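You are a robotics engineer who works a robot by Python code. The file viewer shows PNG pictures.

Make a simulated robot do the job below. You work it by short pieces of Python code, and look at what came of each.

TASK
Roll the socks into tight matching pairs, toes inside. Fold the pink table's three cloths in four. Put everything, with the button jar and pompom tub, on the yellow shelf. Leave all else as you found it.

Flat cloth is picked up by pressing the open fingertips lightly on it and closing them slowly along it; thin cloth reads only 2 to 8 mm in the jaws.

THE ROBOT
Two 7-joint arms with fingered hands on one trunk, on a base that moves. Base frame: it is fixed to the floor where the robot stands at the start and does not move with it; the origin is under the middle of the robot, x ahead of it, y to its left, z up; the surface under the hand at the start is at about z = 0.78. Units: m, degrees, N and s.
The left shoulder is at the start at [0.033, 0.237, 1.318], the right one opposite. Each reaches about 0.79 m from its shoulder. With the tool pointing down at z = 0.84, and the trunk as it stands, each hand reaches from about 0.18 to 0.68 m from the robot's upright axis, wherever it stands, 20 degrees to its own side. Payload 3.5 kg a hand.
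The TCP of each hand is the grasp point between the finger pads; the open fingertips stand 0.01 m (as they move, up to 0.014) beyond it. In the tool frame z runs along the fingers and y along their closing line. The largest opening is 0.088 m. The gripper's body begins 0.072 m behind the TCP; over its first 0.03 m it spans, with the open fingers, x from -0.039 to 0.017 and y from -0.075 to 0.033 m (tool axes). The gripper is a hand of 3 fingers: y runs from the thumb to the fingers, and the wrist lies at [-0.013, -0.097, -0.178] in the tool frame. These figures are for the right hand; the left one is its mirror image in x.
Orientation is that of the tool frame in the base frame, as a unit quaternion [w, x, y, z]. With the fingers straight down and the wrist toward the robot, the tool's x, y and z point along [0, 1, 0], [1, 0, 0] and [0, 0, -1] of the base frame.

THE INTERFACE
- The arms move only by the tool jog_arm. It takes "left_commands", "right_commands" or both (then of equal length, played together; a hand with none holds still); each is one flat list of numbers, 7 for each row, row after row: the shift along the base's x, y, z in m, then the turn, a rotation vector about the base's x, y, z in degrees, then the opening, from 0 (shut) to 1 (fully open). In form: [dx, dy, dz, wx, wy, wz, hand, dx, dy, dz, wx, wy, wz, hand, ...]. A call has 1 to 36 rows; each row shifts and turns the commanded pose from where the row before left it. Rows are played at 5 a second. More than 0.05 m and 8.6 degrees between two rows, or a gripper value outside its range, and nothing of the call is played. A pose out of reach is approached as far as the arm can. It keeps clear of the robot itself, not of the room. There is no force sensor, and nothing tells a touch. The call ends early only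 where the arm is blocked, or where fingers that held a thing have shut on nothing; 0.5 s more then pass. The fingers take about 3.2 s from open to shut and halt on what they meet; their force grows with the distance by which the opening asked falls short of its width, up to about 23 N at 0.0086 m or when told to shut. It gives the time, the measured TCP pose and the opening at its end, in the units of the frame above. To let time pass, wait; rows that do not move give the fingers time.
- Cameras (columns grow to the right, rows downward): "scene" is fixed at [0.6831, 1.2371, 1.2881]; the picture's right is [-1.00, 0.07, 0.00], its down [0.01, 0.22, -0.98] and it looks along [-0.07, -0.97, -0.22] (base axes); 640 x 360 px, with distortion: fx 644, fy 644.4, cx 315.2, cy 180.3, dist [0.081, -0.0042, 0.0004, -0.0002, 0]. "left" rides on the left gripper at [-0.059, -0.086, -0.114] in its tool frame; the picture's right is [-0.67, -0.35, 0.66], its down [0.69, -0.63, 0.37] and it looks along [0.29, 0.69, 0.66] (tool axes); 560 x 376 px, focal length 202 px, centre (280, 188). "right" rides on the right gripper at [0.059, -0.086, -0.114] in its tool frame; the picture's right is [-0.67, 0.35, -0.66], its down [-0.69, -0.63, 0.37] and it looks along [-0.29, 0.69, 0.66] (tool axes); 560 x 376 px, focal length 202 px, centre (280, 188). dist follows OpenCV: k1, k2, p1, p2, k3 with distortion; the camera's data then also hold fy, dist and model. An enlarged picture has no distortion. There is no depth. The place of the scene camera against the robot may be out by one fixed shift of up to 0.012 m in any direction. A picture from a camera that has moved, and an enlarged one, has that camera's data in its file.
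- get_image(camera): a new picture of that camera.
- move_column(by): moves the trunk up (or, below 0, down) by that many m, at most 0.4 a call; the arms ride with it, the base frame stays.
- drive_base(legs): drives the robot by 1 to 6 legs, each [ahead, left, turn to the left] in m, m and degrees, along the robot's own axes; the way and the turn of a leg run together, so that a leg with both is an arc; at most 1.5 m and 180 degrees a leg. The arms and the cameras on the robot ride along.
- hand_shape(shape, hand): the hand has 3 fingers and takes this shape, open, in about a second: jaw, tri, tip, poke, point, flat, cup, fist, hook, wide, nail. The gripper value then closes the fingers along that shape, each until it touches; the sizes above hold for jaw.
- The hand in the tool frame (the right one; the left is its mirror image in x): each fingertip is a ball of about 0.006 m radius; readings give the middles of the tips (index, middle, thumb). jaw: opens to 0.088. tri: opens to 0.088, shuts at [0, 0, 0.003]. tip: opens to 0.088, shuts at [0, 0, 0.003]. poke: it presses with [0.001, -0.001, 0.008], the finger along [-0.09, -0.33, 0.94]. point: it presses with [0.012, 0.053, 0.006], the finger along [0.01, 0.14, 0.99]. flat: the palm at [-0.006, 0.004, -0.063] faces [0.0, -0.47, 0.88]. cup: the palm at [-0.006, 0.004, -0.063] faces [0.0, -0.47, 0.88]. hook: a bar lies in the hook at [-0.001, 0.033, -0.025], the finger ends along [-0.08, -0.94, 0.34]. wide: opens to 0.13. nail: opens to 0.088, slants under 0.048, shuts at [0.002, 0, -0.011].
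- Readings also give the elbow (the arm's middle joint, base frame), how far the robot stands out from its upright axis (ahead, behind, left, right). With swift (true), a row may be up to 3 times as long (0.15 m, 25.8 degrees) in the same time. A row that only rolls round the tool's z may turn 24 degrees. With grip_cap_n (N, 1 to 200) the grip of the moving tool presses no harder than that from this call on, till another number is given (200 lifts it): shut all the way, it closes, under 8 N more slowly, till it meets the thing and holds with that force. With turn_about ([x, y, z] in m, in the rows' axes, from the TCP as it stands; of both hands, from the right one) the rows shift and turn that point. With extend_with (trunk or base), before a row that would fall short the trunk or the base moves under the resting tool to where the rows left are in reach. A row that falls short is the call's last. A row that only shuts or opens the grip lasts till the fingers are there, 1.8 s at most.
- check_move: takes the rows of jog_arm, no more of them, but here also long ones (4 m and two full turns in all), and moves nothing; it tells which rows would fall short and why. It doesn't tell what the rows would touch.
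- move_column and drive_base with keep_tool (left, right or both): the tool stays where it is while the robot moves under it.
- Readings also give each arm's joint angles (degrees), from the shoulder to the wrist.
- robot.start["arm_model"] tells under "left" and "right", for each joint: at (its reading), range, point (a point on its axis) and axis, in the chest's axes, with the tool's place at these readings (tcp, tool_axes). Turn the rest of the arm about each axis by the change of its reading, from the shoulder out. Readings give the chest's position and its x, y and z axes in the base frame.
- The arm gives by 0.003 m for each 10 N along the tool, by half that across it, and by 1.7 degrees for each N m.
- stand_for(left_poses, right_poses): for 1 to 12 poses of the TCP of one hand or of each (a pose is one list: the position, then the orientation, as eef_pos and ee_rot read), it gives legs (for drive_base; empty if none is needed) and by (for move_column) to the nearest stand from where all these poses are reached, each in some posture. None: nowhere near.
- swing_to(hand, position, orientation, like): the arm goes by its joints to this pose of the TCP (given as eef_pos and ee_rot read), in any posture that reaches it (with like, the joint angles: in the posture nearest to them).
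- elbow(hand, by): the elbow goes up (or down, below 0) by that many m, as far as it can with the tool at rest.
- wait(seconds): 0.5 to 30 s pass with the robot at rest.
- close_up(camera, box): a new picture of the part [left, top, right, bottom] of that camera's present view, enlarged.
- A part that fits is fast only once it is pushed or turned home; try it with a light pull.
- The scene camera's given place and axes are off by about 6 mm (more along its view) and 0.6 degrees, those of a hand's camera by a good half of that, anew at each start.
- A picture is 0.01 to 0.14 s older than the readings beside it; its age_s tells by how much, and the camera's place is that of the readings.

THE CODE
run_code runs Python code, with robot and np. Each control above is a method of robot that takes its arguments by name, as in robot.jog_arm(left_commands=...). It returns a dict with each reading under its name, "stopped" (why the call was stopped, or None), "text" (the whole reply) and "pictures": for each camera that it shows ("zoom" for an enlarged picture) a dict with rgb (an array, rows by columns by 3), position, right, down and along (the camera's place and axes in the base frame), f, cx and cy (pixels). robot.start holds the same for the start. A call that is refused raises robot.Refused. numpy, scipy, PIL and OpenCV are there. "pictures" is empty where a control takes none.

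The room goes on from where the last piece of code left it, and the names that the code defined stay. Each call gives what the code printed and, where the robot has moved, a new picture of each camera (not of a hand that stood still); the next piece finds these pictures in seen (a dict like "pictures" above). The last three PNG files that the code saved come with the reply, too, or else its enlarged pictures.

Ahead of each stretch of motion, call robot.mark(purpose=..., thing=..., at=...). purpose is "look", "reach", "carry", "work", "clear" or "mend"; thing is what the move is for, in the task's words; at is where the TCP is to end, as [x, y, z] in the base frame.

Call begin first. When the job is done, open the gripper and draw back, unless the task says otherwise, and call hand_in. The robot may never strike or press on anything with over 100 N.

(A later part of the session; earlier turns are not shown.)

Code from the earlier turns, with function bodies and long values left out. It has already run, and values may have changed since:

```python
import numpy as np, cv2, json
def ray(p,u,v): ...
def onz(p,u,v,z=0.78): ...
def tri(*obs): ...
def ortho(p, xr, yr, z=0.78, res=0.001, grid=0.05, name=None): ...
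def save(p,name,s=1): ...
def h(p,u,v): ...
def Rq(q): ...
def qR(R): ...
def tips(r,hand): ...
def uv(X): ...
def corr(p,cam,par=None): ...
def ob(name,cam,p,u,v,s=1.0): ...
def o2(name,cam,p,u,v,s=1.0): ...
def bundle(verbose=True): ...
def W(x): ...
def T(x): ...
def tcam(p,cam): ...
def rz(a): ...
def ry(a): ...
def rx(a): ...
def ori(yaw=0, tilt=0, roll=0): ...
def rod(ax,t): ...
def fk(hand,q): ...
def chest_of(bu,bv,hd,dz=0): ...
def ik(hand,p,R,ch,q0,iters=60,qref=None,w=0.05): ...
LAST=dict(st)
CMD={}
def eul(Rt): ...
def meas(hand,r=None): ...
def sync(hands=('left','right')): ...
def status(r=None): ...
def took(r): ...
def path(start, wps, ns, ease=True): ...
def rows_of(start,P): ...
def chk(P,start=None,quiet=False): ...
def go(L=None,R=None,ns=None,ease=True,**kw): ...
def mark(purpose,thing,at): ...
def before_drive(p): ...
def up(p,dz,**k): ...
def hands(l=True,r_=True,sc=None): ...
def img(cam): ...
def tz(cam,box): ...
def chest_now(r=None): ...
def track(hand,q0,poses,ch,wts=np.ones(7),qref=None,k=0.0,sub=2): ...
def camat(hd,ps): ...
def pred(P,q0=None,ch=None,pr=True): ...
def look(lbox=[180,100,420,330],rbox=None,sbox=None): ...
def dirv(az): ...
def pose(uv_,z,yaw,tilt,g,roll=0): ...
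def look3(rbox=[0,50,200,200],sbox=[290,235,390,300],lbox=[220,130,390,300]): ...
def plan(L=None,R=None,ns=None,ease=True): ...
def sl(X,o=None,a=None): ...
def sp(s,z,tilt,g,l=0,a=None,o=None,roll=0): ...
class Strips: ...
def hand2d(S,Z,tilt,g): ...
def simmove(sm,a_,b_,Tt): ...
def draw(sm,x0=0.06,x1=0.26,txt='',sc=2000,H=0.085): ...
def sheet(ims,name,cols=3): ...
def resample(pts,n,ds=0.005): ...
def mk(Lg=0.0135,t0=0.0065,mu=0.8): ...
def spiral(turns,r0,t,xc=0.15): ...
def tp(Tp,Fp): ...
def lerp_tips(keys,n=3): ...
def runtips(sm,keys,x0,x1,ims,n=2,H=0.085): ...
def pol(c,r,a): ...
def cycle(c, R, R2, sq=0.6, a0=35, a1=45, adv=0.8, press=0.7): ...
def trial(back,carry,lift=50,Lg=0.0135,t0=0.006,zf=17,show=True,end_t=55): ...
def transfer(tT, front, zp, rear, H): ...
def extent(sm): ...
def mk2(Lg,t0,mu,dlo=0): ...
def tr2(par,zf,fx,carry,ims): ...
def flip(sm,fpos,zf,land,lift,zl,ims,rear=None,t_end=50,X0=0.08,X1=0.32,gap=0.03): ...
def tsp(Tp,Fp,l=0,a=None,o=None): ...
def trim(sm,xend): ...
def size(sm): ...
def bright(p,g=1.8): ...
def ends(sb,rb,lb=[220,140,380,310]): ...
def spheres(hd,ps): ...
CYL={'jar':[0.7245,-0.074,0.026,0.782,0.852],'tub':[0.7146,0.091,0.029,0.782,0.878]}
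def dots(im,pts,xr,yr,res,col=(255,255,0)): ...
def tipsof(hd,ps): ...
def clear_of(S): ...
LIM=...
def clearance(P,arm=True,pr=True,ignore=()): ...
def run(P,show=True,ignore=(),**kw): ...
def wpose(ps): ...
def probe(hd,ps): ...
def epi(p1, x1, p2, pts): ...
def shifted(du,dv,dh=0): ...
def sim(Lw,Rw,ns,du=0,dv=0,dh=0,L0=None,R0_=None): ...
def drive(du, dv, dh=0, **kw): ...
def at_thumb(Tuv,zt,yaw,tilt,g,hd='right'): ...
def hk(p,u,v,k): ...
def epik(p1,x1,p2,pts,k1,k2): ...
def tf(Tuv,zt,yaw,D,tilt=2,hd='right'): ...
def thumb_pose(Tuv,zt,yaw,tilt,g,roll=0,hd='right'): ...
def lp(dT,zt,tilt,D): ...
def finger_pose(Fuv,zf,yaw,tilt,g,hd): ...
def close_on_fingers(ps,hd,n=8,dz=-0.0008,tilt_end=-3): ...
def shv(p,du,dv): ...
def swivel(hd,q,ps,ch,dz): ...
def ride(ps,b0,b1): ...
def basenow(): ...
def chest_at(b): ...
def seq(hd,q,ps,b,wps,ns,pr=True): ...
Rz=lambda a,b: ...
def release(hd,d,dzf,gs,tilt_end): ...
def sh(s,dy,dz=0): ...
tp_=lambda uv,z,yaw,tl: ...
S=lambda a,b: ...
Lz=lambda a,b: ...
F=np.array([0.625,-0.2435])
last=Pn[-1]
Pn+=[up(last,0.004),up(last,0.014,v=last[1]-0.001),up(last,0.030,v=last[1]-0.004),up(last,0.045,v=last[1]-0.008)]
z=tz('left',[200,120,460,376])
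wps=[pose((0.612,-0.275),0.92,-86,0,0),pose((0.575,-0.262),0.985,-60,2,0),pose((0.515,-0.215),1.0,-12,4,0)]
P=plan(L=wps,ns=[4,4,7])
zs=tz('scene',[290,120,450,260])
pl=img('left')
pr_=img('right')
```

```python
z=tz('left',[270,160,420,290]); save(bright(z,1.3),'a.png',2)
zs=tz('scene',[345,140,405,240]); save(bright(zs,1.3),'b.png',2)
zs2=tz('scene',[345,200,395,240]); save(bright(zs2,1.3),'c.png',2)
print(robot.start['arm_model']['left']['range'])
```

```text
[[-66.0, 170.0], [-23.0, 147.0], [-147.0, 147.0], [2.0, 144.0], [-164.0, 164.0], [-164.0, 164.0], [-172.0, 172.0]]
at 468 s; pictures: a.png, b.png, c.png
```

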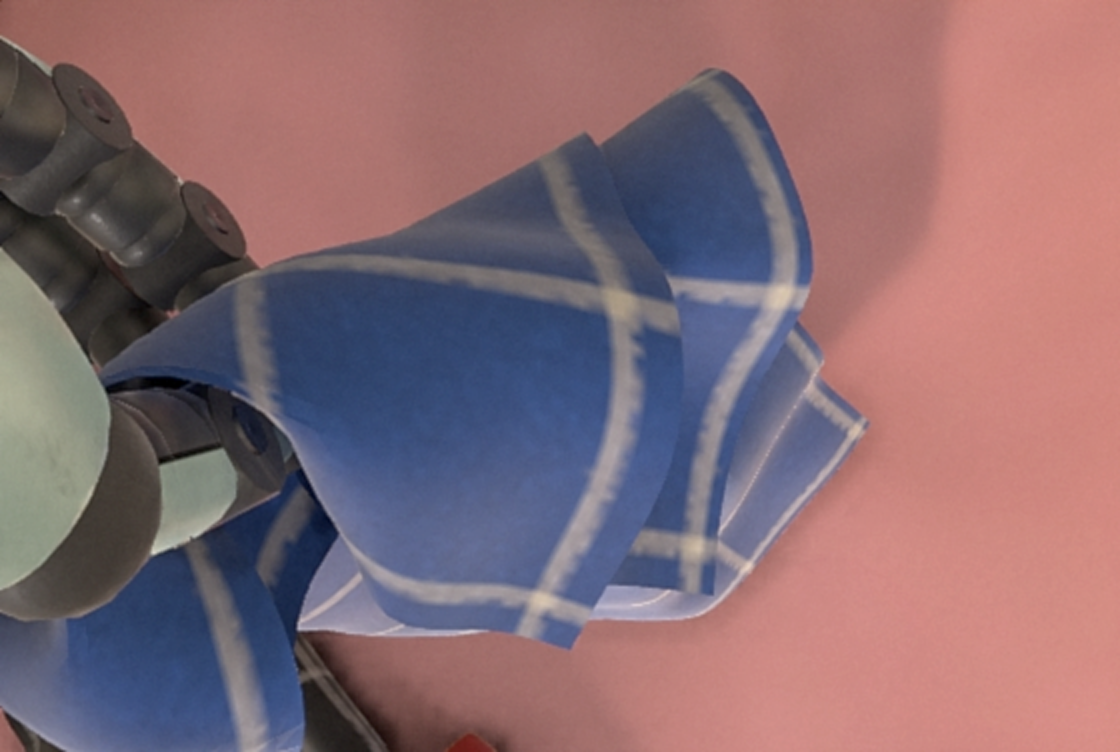

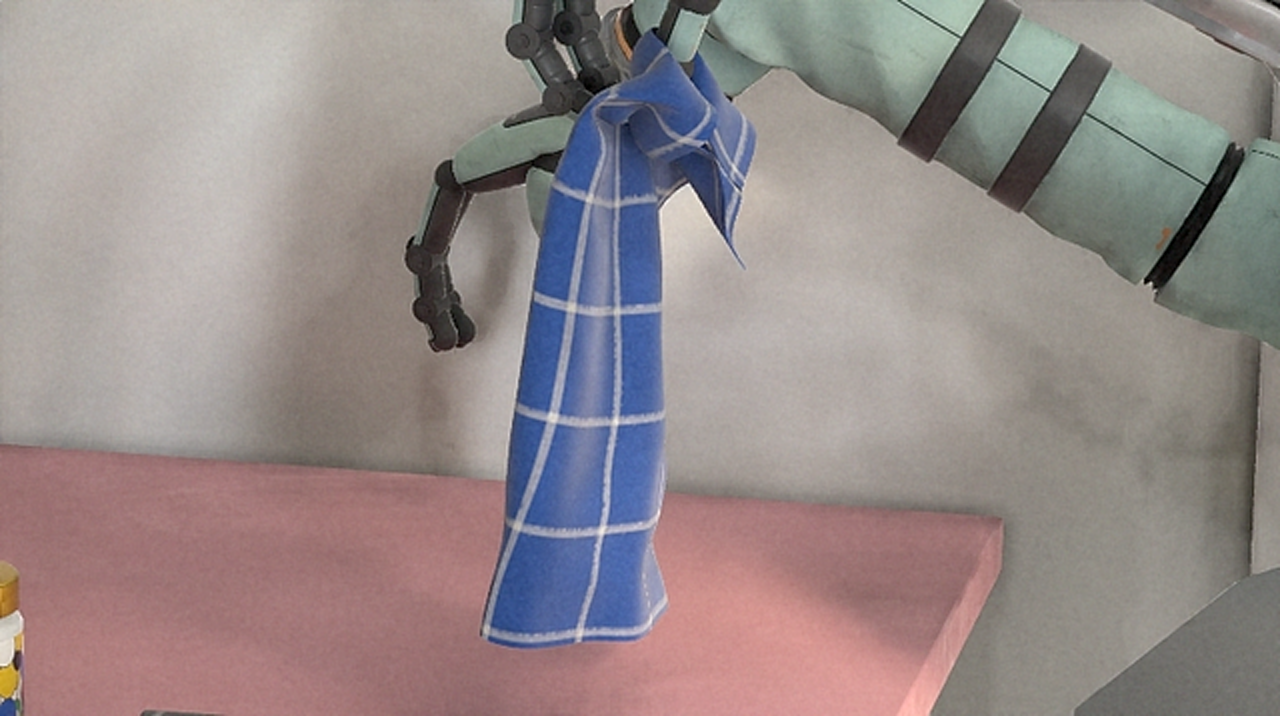

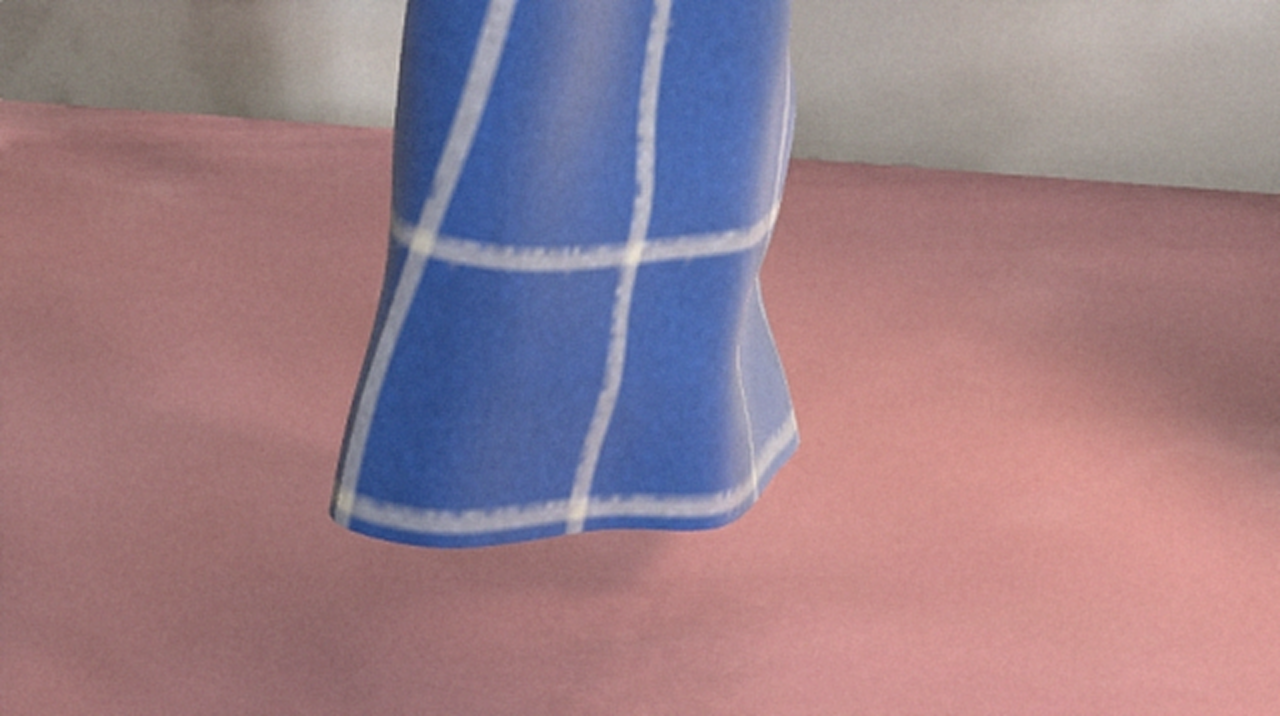

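```python
X,e=tri(hk(z,868,425,2),hk(zs2,798,440,2)); print('open corner',X.round(4),e)
X2,e=tri(hk(z,712,594,2),hk(zs,745,268,2)); print('flap low corner',X2.round(4),e)
X3,e=tri(hk(z,572,648,2),hk(zs,742,190,2)); print('flap top corner',X3.round(4),e)
for q in [(300,632),(400,636),(560,625),(700,617),(750,570),(868,425),(822,365),(800,325)]:
    print(q,onz(z,q[0]/2,q[1]/2,X[2]).round(3))
for q in [(332,515),(440,548),(575,533),(720,528),(757,500),(798,440)]:
    o,d=ray(zs2,q[0]/2,q[1]/2); print(q,[ (o+d*(v-o[1])/d[1]).round(3) for v in (-0.16,-0.20,-0.26)])
```

```text
open corner [ 0.5066 -0.2564  0.8065] [0.0, 0.0]
flap low corner [ 0.4752 -0.2248  0.9439] [0.0001, 0.0001]
flap top corner [ 0.4751 -0.2141  0.9744] [0.0001, 0.0001]
(300, 632) [ 0.585 -0.112  0.807]
(400, 636) [ 0.561 -0.135  0.807]
(560, 625) [ 0.531 -0.17   0.807]
(700, 617) [ 0.507 -0.196  0.807]
(750, 570) [ 0.506 -0.213  0.807]
(868, 425) [ 0.507 -0.256  0.807]
(822, 365) [ 0.522 -0.262  0.807]
(800, 325) [ 0.532 -0.267  0.807]
(332, 515) [array([ 0.556, -0.16 ,  0.818]), array([ 0.565, -0.2  ,  0.806]), array([ 0.579, -0.26 ,  0.788])]
(440, 548) [array([ 0.54 , -0.16 ,  0.815]), array([ 0.549, -0.2  ,  0.802]), array([ 0.562, -0.26 ,  0.784])]
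(575, 533) [array([ 0.521, -0.16 ,  0.819]), array([ 0.529, -0.2  ,  0.806]), array([ 0.541, -0.26 ,  0.788])]
(720, 528) [array([ 0.5  , -0.16 ,  0.821]), array([ 0.508, -0.2  ,  0.809]), array([ 0.519, -0.26 ,  0.791])]
(757, 500) [array([ 0.495, -0.16 ,  0.826]), array([ 0.502, -0.2  ,  0.814]), array([ 0.513, -0.26 ,  0.796])]
(798, 440) [array([ 0.489, -0.16 ,  0.835]), array([ 0.496, -0.2  ,  0.823]), array([ 0.507, -0.26 ,  0.805])]
at 468 s; pictures: none, as the robot has not moved
```

```python
wl=[pose((0.494,-0.217),0.986,-2,2,0),pose((0.515,-0.219),0.966,0,1,0),pose((0.577,-0.226),0.925,-3,0,0),pose((0.633,-0.232),0.878,-6,-2,0),pose((0.674,-0.236),0.843,-8,-4,0)]
r0=CMD['right']
wr=[up(r0,0,u=0.635),up(r0,0,u=0.665),up(r0,0.003,u=0.70),up(r0,0.005,u=0.715),up(r0,0.005,u=0.72)]
P=plan(L=wl,R=wr,ns=[3,3,4,4,4])
clearance(P); chk(P)
o=pred(P,pr=False)
print([x[2][3].round(2) for x in o['right'][::4]]); print([x[0].round() for x in o['left'][::3]])
```

```text
left clear {} elbow end [0.49 0.05 1.11] q [ 99.   0. -97.  49.  78. -74. 112.] ikerr 0.0
right clear {} elbow end [ 0.33 -0.38  0.96] q [ 51.  30.  -5.  70.  44. -80.  38.] ikerr 0.0
left 18 rows, max step 0.0207 4.4
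right 18 rows, max step 0.0106 0.0
every row is in reach
[array([ 0.24, -0.4 ,  0.91]), array([ 0.27, -0.39,  0.92]), array([ 0.31, -0.39,  0.94]), array([ 0.32, -0.38,  0.95]), array([ 0.33, -0.38,  0.96])]
[array([ 121.,   13.,  -87.,   90.,  108., -100.,  139.]), array([ 124.,    9.,  -91.,   88.,  111., -102.,  150.]), array([ 120.,    8.,  -93.,   84.,  106., -100.,  147.]), array([113.,   8., -94.,  76.,  97., -94., 136.]), array([106.,   5., -95.,  66.,  88., -87., 126.]), array([102.,   2., -97.,  55.,  81., -78., 117.])]
at 468 s; pictures: scene
```

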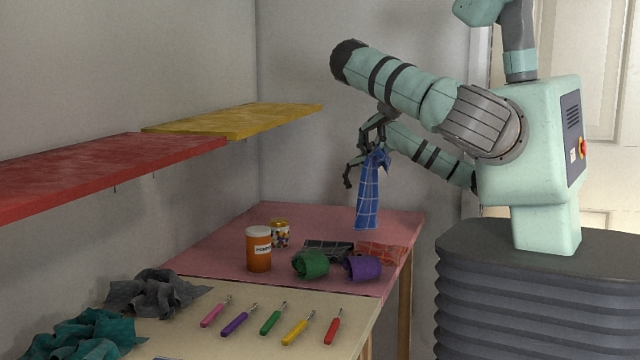

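```python
mark('work','blue cloth',wl[-1])
run(P)
zs=tz('scene',[295,185,405,250]); save(bright(zs,1.3),'a.png',2)
pl=img('left'); save(bright(pl,1.2),'b.png',2)
im=ortho(pl,(0.44,0.74),(-0.34,-0.08),z=0.784,res=0.0004,grid=0.05); save(im,'c.png')
```

```text
t 471.7 base [0.1237 0.0245] -13.6 chest [0.1439 0.0201 1.1341] trunk [-0.212, 0.243]
  left [ 0.6739 -0.235   0.8432] [-7.9 -4.1  0.2] err mm [-0.1  1.   0.2] gap 0.0092 elbow [0.495 0.056 1.115] q [99.9, 1.2, -97.5, 51.3, 78.2, -74.9, 113.5]
  right [ 0.7186 -0.4336  0.8654] [-18.1  -6.1  -0. ] err mm [-1.4  1.4  0.4] gap 0.0316 elbow [ 0.327 -0.379  0.956] q [50.0, 29.9, -5.3, 72.4, 44.5, -81.8, 38.8]
at 472 s; pictures: scene, right, left, a.png, b.png, c.png
```

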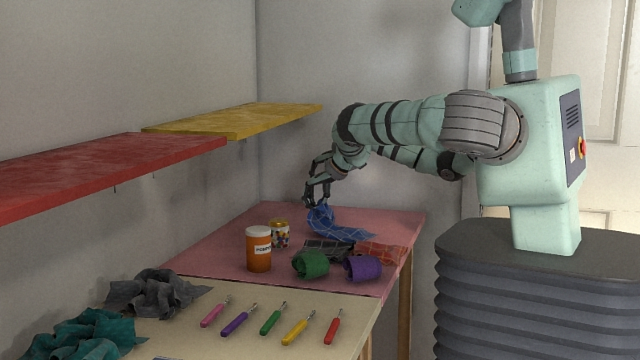

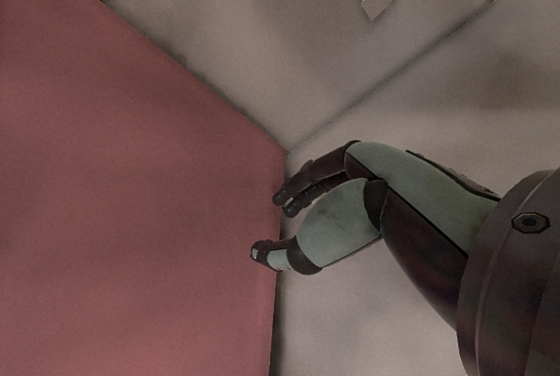

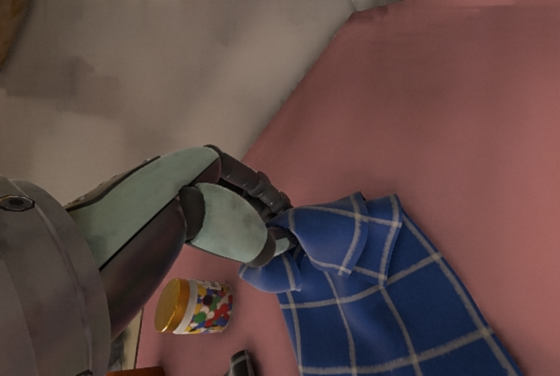

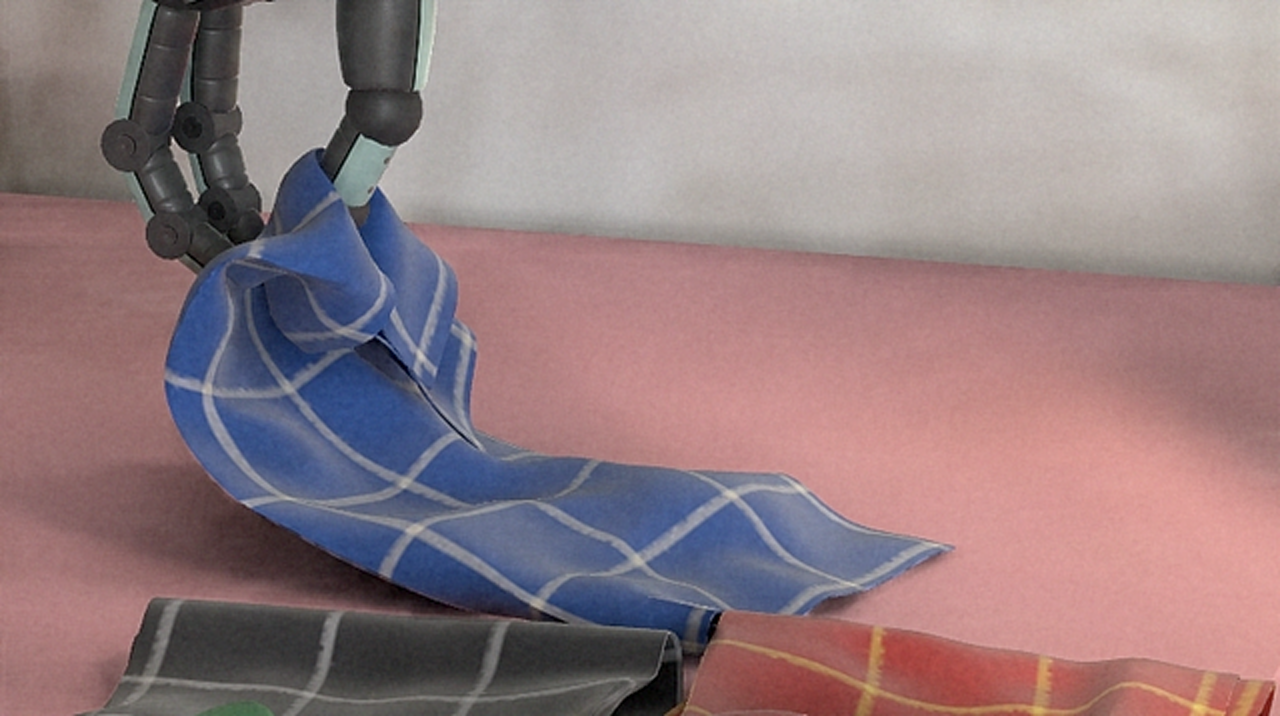

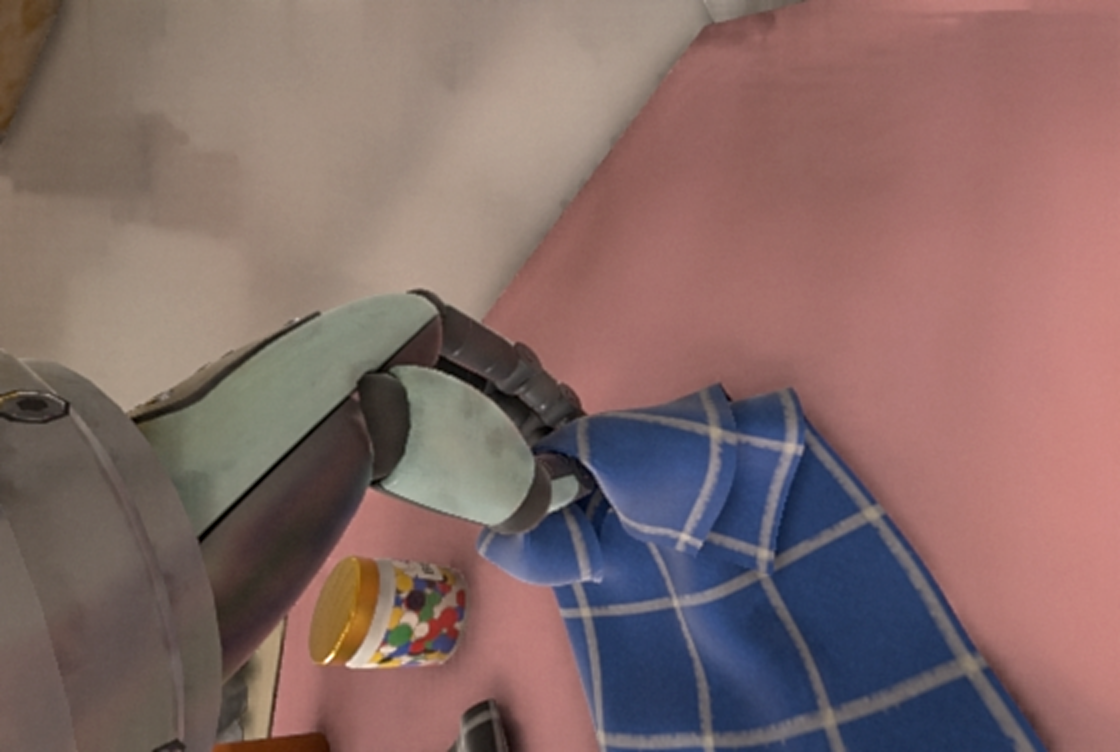

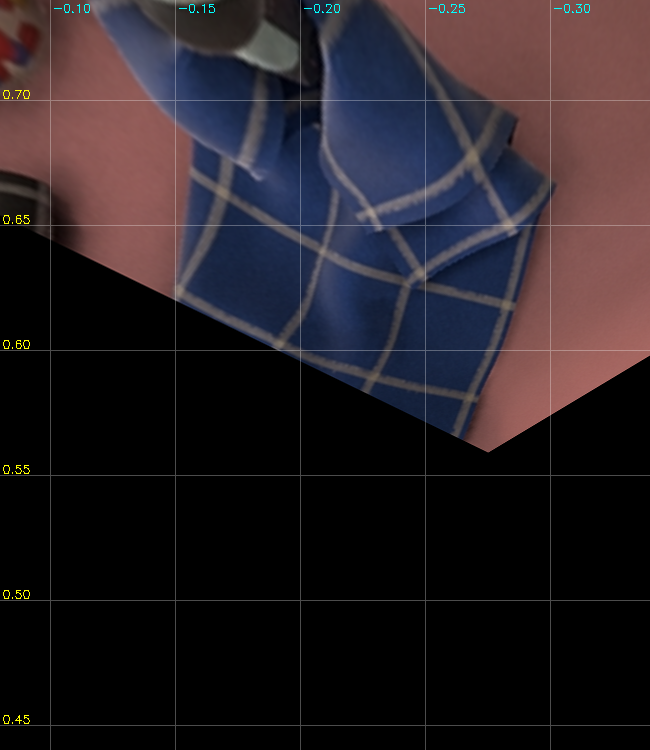

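```python
zs2=tz('scene',[335,220,390,251]); save(bright(zs2,1.4),'a.png',2)
for q in [(955,547),(790,475),(735,492),(640,562),(540,605),(810,612),(850,585),(545,505),(415,530),(405,485),(600,460)]:
    print(q,[onz(zs,q[0]/2,q[1]/2,zz).round(3)[:2] for zz in (0.783,0.793,0.803)])
for a,b,n in [((405,485),(765,573),'x1'),((545,505),(826,717),'x2'),((415,530),(705,738),'x3'),((290,388),(596,612),'x4'),((480,447),(772,572),'flap low'),((432,378),(698,552),'flap top'),((600,460),(968,662),'side2'),((290,497),(596,612),'x5'),((405,485),(672,600),'x6')]:
    X,e=tri(hk(zs,*a,2),hk(pl,*b,2)); print(n,X.round(3),e)
```

```text
(955, 547) [array([ 0.504, -0.242]), array([ 0.498, -0.21 ]), array([ 0.493, -0.177])]
(790, 475) [array([ 0.555, -0.291]), array([ 0.548, -0.258]), array([ 0.542, -0.224])]
(735, 492) [array([ 0.565, -0.272]), array([ 0.558, -0.24 ]), array([ 0.551, -0.207])]
(640, 562) [array([ 0.575, -0.209]), array([ 0.567, -0.177]), array([ 0.56 , -0.146])]
(540, 605) [array([ 0.589, -0.169]), array([ 0.582, -0.138]), array([ 0.574, -0.108])]
(810, 612) [array([ 0.527, -0.181]), array([ 0.521, -0.15 ]), array([ 0.515, -0.119])]
(850, 585) [array([ 0.523, -0.205]), array([ 0.516, -0.173]), array([ 0.51 , -0.142])]
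(545, 505) [array([ 0.608, -0.249]), array([ 0.6  , -0.216]), array([ 0.592, -0.184])]
(415, 530) [array([ 0.633, -0.219]), array([ 0.625, -0.188]), array([ 0.616, -0.156])]
(405, 485) [array([ 0.646, -0.256]), array([ 0.637, -0.223]), array([ 0.628, -0.191])]
(600, 460) [array([ 0.604, -0.291]), array([ 0.596, -0.257]), array([ 0.588, -0.224])]
x1 [ 0.634 -0.242  0.785] [0.0082, 0.0082]
x2 [ 0.596 -0.229  0.789] [0.0069, 0.0069]
x3 [ 0.614 -0.191  0.79 ] [0.0116, 0.0116]
x4 [ 0.65  -0.194  0.82 ] [0.0081, 0.0081]
flap low [ 0.623 -0.248  0.796] [0.0016, 0.0016]
flap top [ 0.634 -0.238  0.816] [0.0004, 0.0004]
side2 [ 0.59  -0.266  0.791] [0.0086, 0.0086]
x5 [ 0.653 -0.183  0.799] [0.0015, 0.0015]
x6 [ 0.635 -0.214  0.796] [0.0009, 0.0009]
at 472 s; pictures: a.png
```

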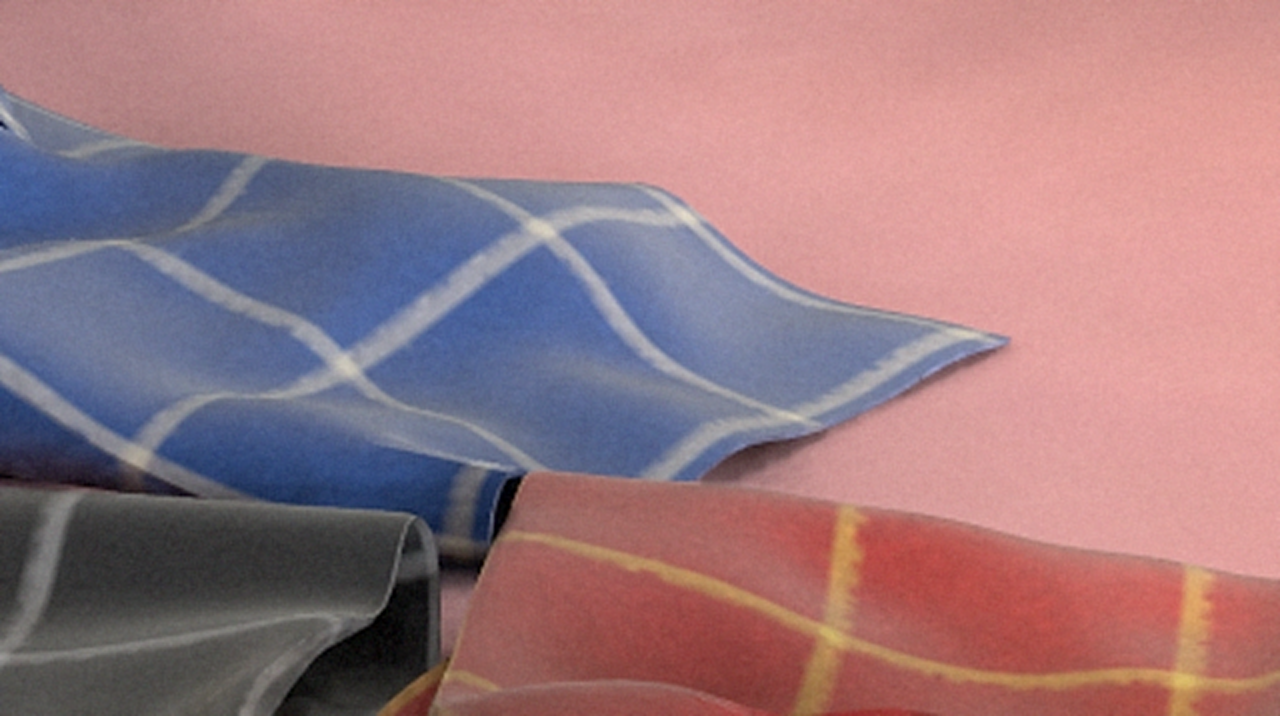

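```python
O=np.array([0.530,-0.181]); e_=dirv(-22); n_=dirv(-112)
def bp(x,n,z,yaw,tilt,g=0,roll=0): return pose(O+e_[:2]*x/1000+n_[:2]*n/1000,z,yaw,tilt,g,roll)
wl=[bp(135,-2,0.857,-12,4),bp(105,3,0.860,-17,14),bp(76,8,0.849,-20,23)]
P=plan(L=wl,ns=[3,3,4]); clearance(P); chk(P)
mark('work','blue cloth',wl[-1])
run(P)
zs=tz('scene',[305,185,405,250]); save(bright(zs,1.3),'a.png',2)
pl=img('left'); save(bright(pl,1.2),'b.png',2)
im=ortho(pl,(0.44,0.74),(-0.34,-0.08),z=0.786,res=0.0004,grid=0.05); save(im,'c.png')
```

```text
left clear {} elbow end [0.51 0.07 1.11] q [ 98.   5. -86.  53. 104. -84.  88.] ikerr 0.0
left 10 rows, max step 0.0111 4.0
every row is in reach
t 474.2 base [0.1237 0.0245] -13.6 chest [0.1439 0.02   1.1341] trunk [-0.212, 0.243]
  left [ 0.5969 -0.2163  0.8497] [-20.   23.1   0. ] err mm [-0.5  0.5  0.7] gap 0.0092 elbow [0.509 0.076 1.115] q [97.5, 5.7, -85.3, 54.7, 103.9, -84.6, 89.6]
  right [ 0.7192 -0.4339  0.8653] [-18.1  -6.1  -0. ] err mm [-0.8  1.1  0.3] gap 0.0316 elbow [ 0.327 -0.38   0.957] q [50.1, 29.9, -5.3, 72.2, 44.5, -81.7, 38.6]
at 474 s; pictures: scene, left, a.png, b.png, c.png
```

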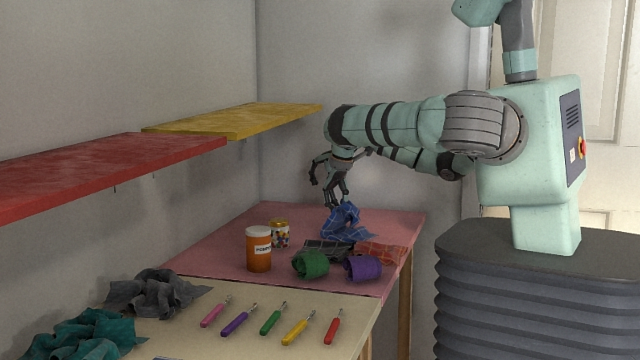

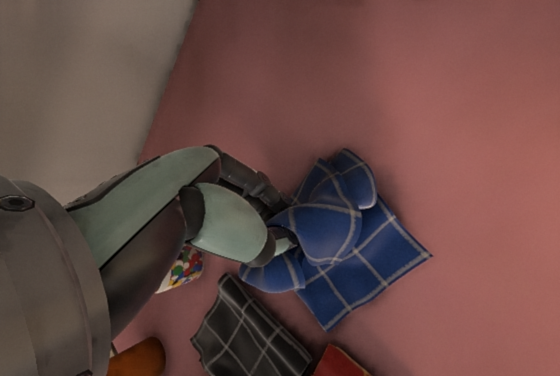

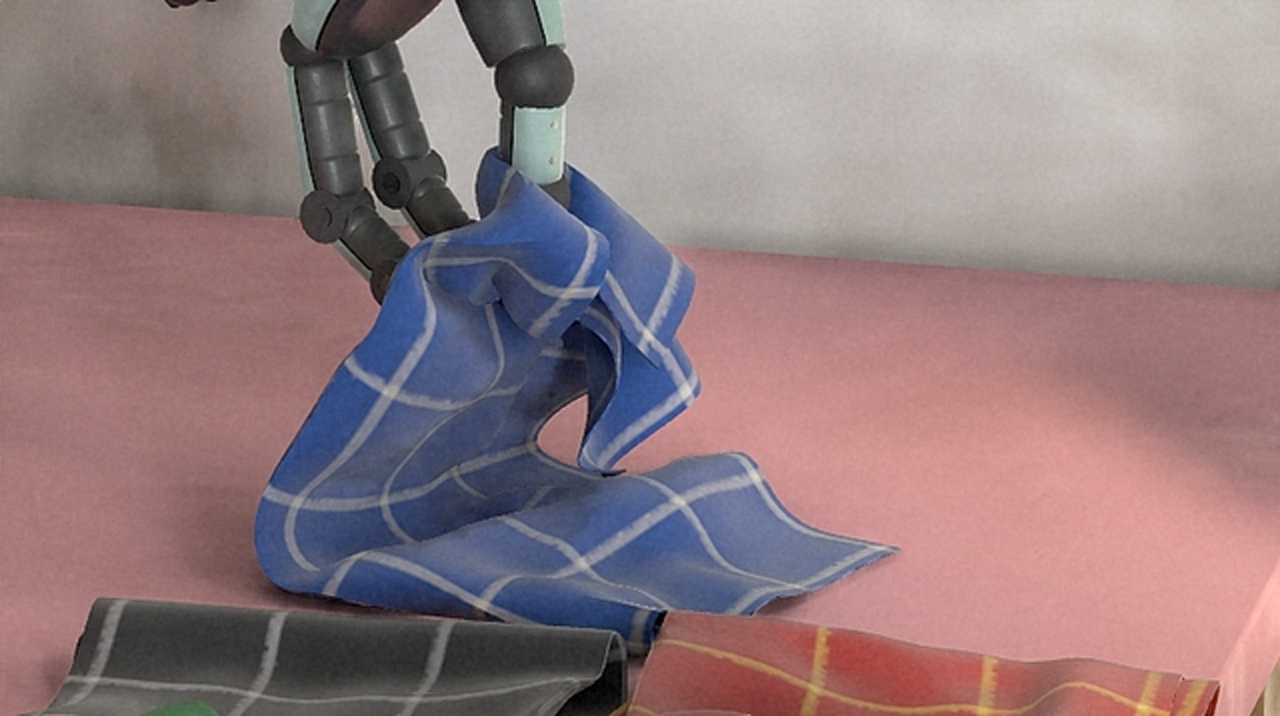

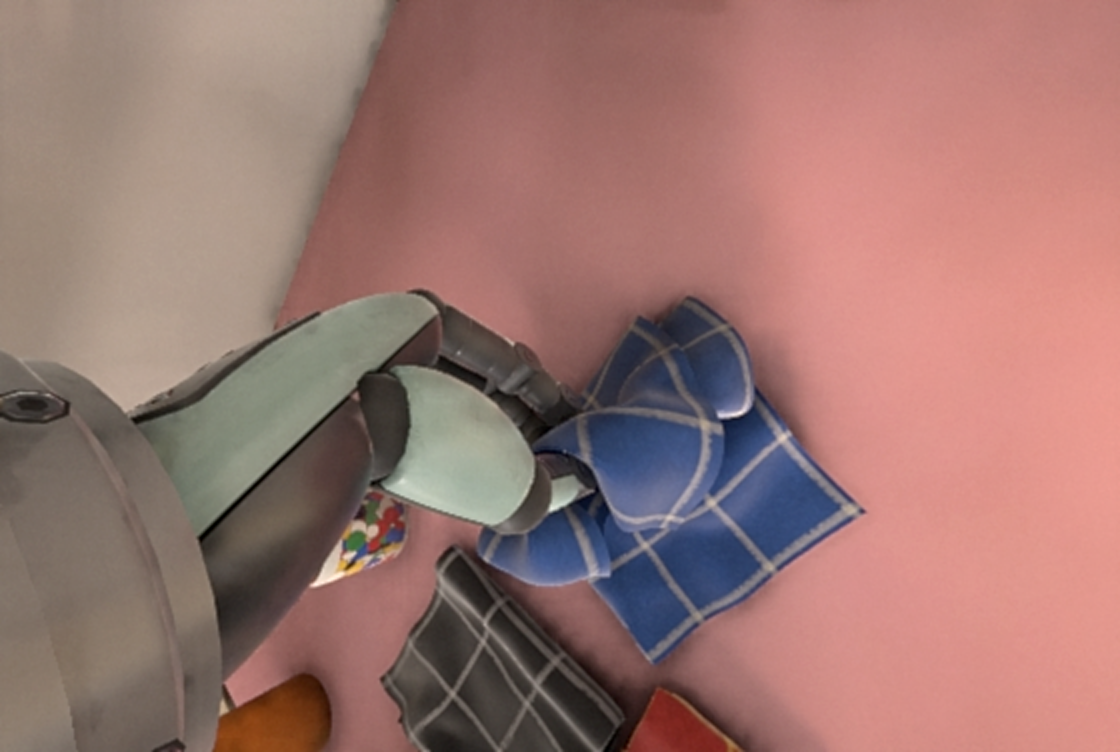

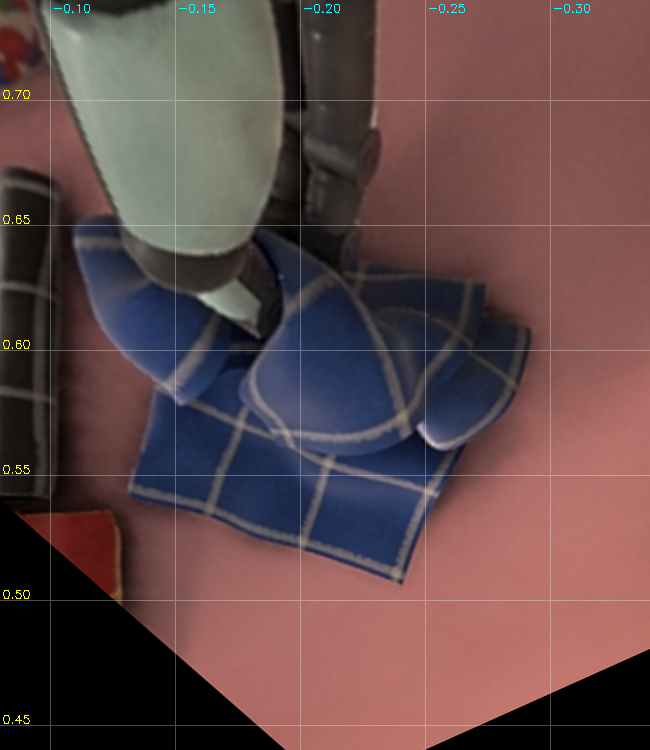

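```python
wl=[bp(76,12,0.861,-20,24),bp(68,18,0.869,-19,25)]
P=plan(L=wl,ns=[2,3]); clearance(P); chk(P)
mark('work','blue cloth',wl[-1])
run(P)
zs=tz('scene',[305,185,405,250]); save(bright(zs,1.3),'a.png',2)
pl=img('left'); z=tz('left',[230,120,450,340]); save(bright(z,1.3),'b.png',2)
```

```text
left clear {} elbow end [0.51 0.07 1.12] q [ 99.   4. -84.  53. 108. -88.  90.] ikerr 0.0
left 5 rows, max step 0.0068 0.6
every row is in reach
t 475.6 base [0.1237 0.0245] -13.6 chest [0.1439 0.0199 1.1339] trunk [-0.212, 0.243]
  left [ 0.5861 -0.2229  0.8694] [-19.1  25.1   0.2] err mm [-0.2  0.3  0.4] gap 0.0092 elbow [0.507 0.069 1.129] q [100.6, 5.0, -85.6, 53.9, 109.6, -87.2, 90.9]
  right [ 0.7191 -0.434   0.8653] [-18.1  -6.1  -0. ] err mm [-0.9  1.   0.3] gap 0.0316 elbow [ 0.327 -0.38   0.957] q [50.2, 29.9, -5.3, 72.2, 44.5, -81.7, 38.7]
at 476 s; pictures: scene, left, a.png, b.png
```

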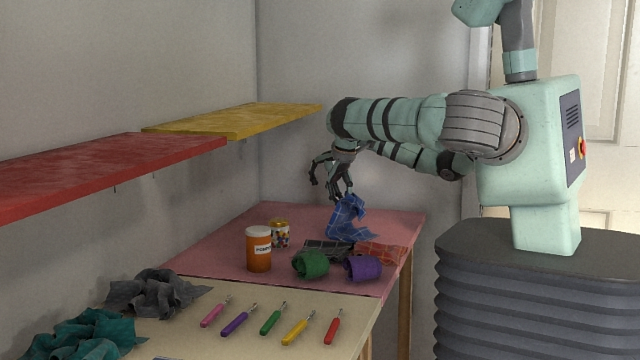

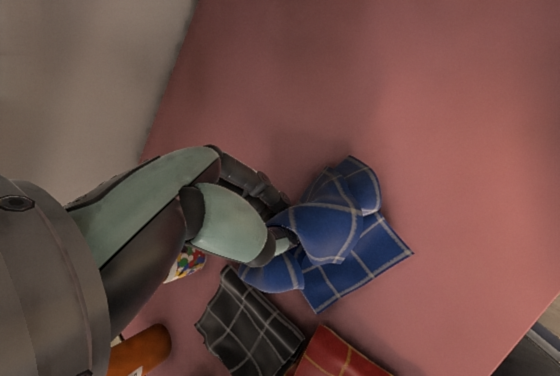

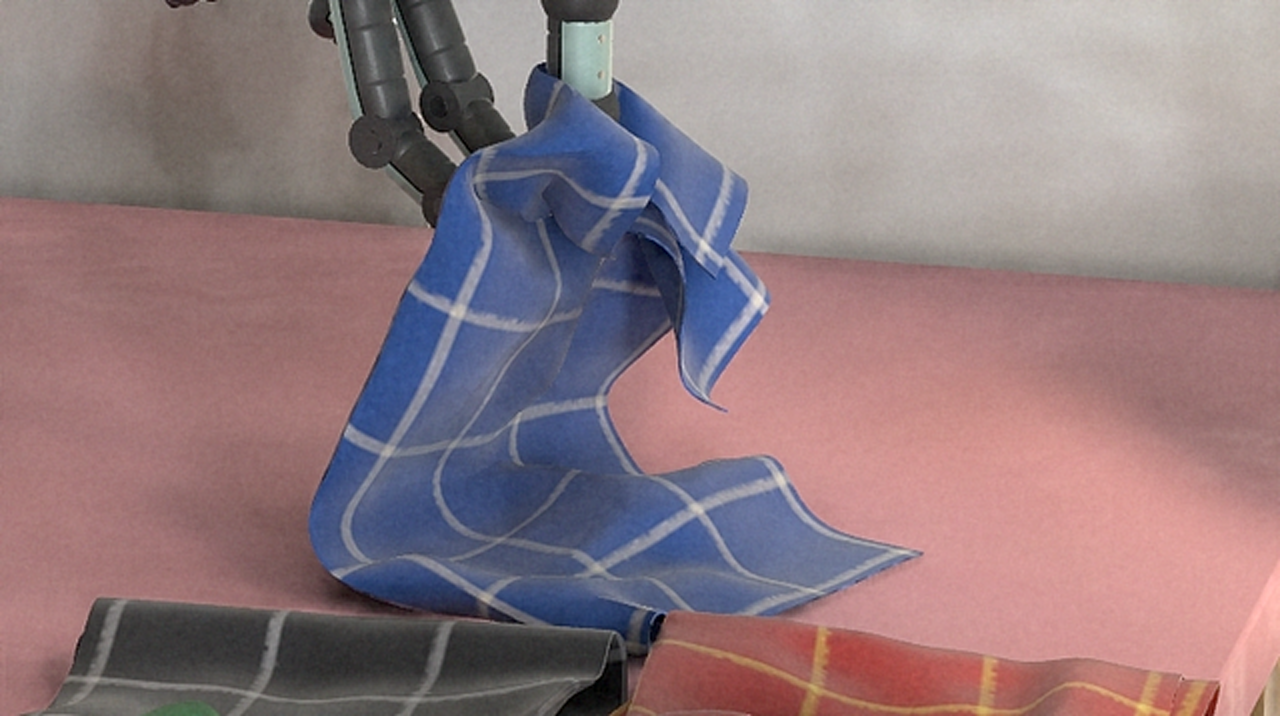

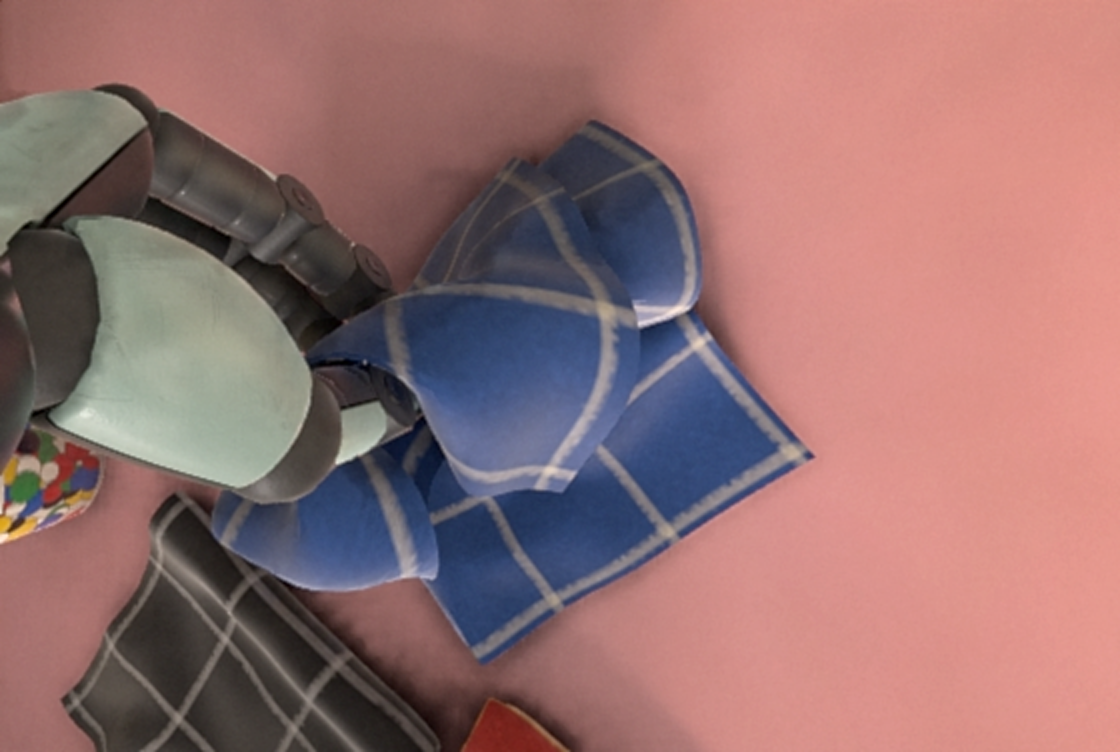

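```python
wl=[bp(56,23,0.866,-18,32),bp(47,26,0.856,-18,36),bp(47,24,0.842,-18,35)]
P=plan(L=wl,ns=[3,2,3]); clearance(P); chk(P)
mark('work','blue cloth',wl[-1])
run(P)
zs=tz('scene',[305,185,405,250]); save(bright(zs,1.3),'a.png',2)
pl=img('left'); z=tz('left',[230,90,450,310]); save(bright(z,1.3),'b.png',2)
```

```text
left clear {} elbow end [0.49 0.05 1.1 ] q [ 97.  -2. -84.  41. 117. -92.  85.] ikerr 0.0
left 8 rows, max step 0.0072 2.8
every row is in reach
t 478.1 base [0.1237 0.0245] -13.6 chest [0.1441 0.02   1.1339] trunk [-0.212, 0.243]
  left [ 0.5649 -0.2198  0.8425] [-18.  35.   0.] err mm [0.3 1.1 0.5] gap 0.0092 elbow [0.492 0.053 1.103] q [96.7, -0.2, -83.3, 43.6, 116.8, -92.4, 86.1]
  right [ 0.7193 -0.4338  0.8653] [-18.1  -6.1  -0. ] err mm [-0.7  1.2  0.3] gap 0.0316 elbow [ 0.327 -0.38   0.957] q [50.2, 29.9, -5.3, 72.2, 44.5, -81.7, 38.7]
at 478 s; pictures: scene, left, a.png, b.png
```

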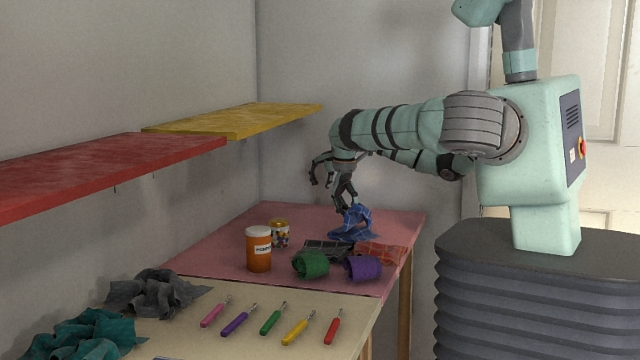

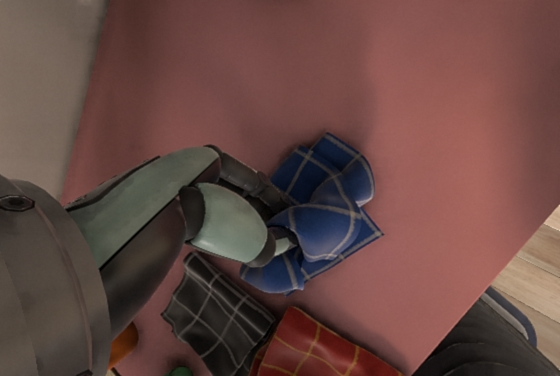

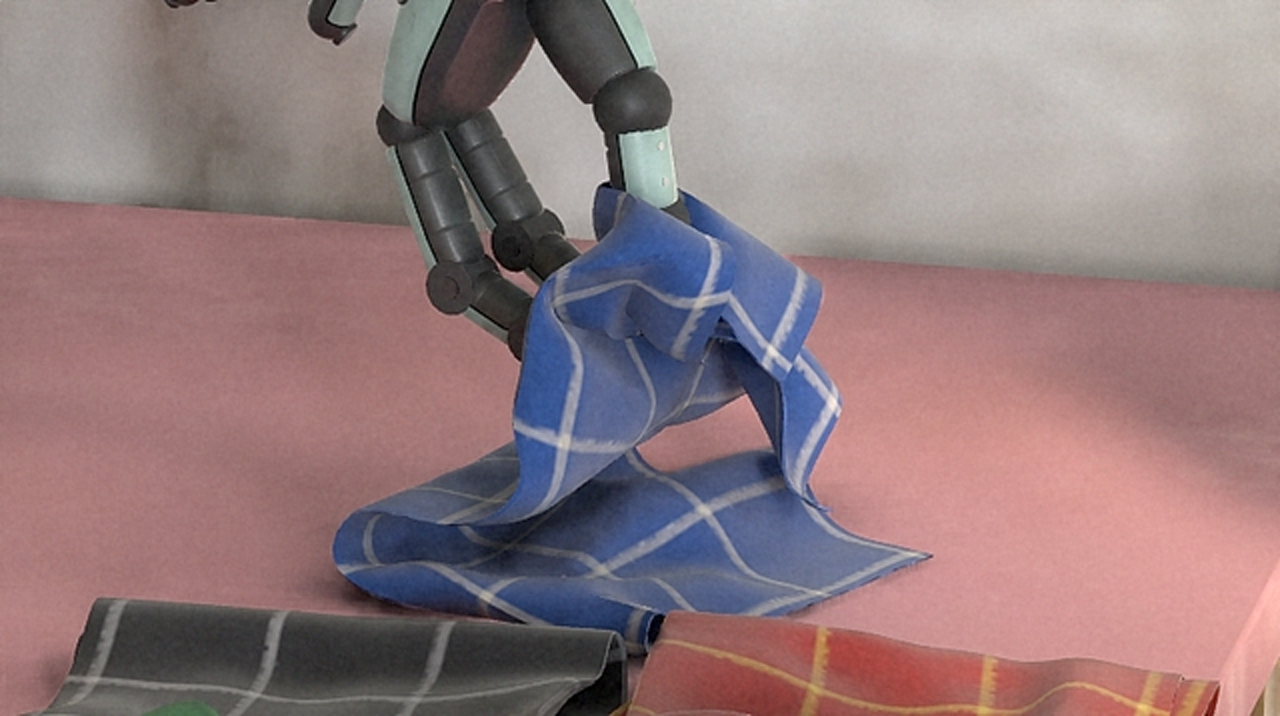

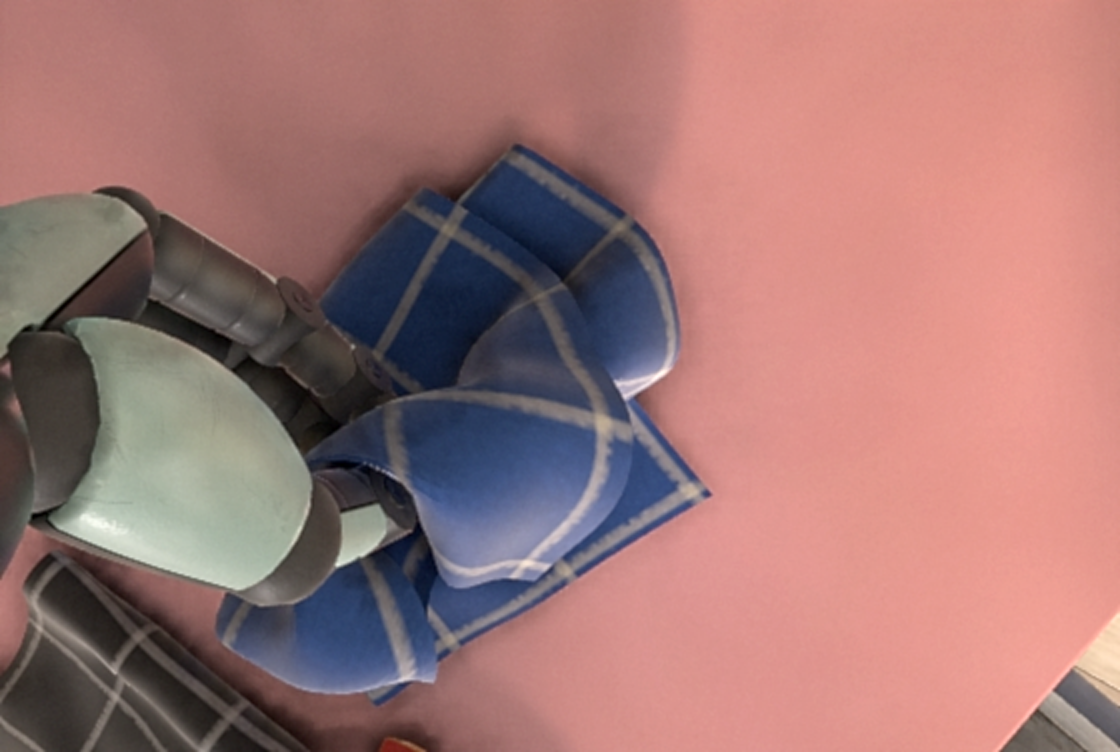

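```python
wl=[bp(62,18,0.860,-18,29),bp(82,10,0.870,-18,20),bp(102,4,0.872,-18,12)]
wr=[[0.68,-0.41,0.866,-16,-5,10,0.35],[0.61,-0.365,0.858,-13,-2,26,0.33],bp(70,118,0.835,-10,0,0.3,38)]
P=plan(L=wl,R=wr,ns=[4,4,5]); clearance(P); chk(P)
o=pred(P,pr=False)
print([x[2][3].round(2) for x in o['right'][::2]]); print([x[0].round() for x in o['right'][::3]])
print(LIM); print(CYL)
```

```text
left clear {} elbow end [0.52 0.08 1.14] q [101.   8. -90.  60.  95. -79.  97.] ikerr 0.0
right clear {'wallR': (0.032, 7)} elbow end [ 0.17 -0.36  0.87] q [ 17.  26.   9. 107.  83. -88.  43.] ikerr 0.0
hand-hand 0.03 5
left 13 rows, max step 0.0073 2.4
right 13 rows, max step 0.0229 4.6
every row is in reach
[array([ 0.33, -0.38,  0.95]), array([ 0.31, -0.39,  0.94]), array([ 0.28, -0.39,  0.92]), array([ 0.25, -0.39,  0.9 ]), array([ 0.22, -0.38,  0.89]), array([ 0.19, -0.37,  0.87]), array([ 0.17, -0.36,  0.87])]
[array([ 49.,  30.,  -5.,  73.,  46., -82.,  38.]), array([ 42.,  30.,  -0.,  83.,  56., -86.,  40.]), array([ 32.,  30.,   5.,  95.,  70., -90.,  43.]), array([ 23.,  28.,   8., 103.,  78., -90.,  44.]), array([ 17.,  26.,   9., 107.,  83., -88.,  43.])]
{'wallR': 0.015, 'wallB': 0.012, 'shelf': 0.008, 'shelf(f)': -0.004, 'table(body)': 0.004, 'jar': 0.008, 'tub': 0.008, 'hand-hand': 0.008, 'green': 0.006, 'purple': 0.006, 'black': 0.004, 'red': 0.004}
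{'jar': [0.7245, -0.074, 0.026, 0.782, 0.852], 'tub': [0.7146, 0.091, 0.029, 0.782, 0.878], 'green': [0.6, 0.08, 0.045, 0.782, 0.83], 'purple': [0.485, 0.068, 0.048, 0.782, 0.83], 'black': [0.603, -0.048, 0.075, 0.782, 0.8], 'red': [0.478, -0.07, 0.075, 0.782, 0.802]}
at 478 s; pictures: scene
```

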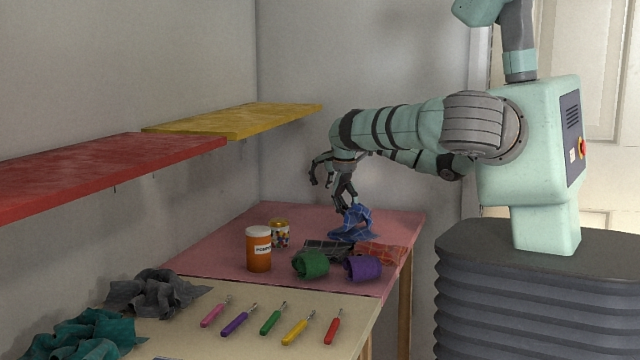

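```python
mark('reach','blue cloth corner',wr[-1])
run(P)
zs=tz('scene',[305,185,405,250]); save(bright(zs,1.3),'a.png',2)
pl=img('left'); save(bright(pl,1.3),'b.png',2)
pr_=img('right'); save(bright(pr_,1.3),'c.png',2)
```

```text
t 481.4 base [0.1237 0.0245] -13.6 chest [0.143  0.0202 1.1342] trunk [-0.212, 0.243]
  left [ 0.6234 -0.2221  0.8727] [-18.   12.    0.5] err mm [0.3 0.8 0.7] gap 0.0092 elbow [0.516 0.083 1.137] q [101.3, 8.6, -89.0, 60.8, 94.8, -79.9, 97.6]
  right [ 0.5496 -0.3149  0.8358] [-10.2  -0.2  37.9] err mm [-1.1  1.7  0.8] gap 0.0273 elbow [ 0.169 -0.361  0.864] q [16.5, 25.2, 9.0, 108.3, 82.0, -88.8, 44.0]
at 481 s; pictures: scene, right, left, a.png, b.png, c.png
```

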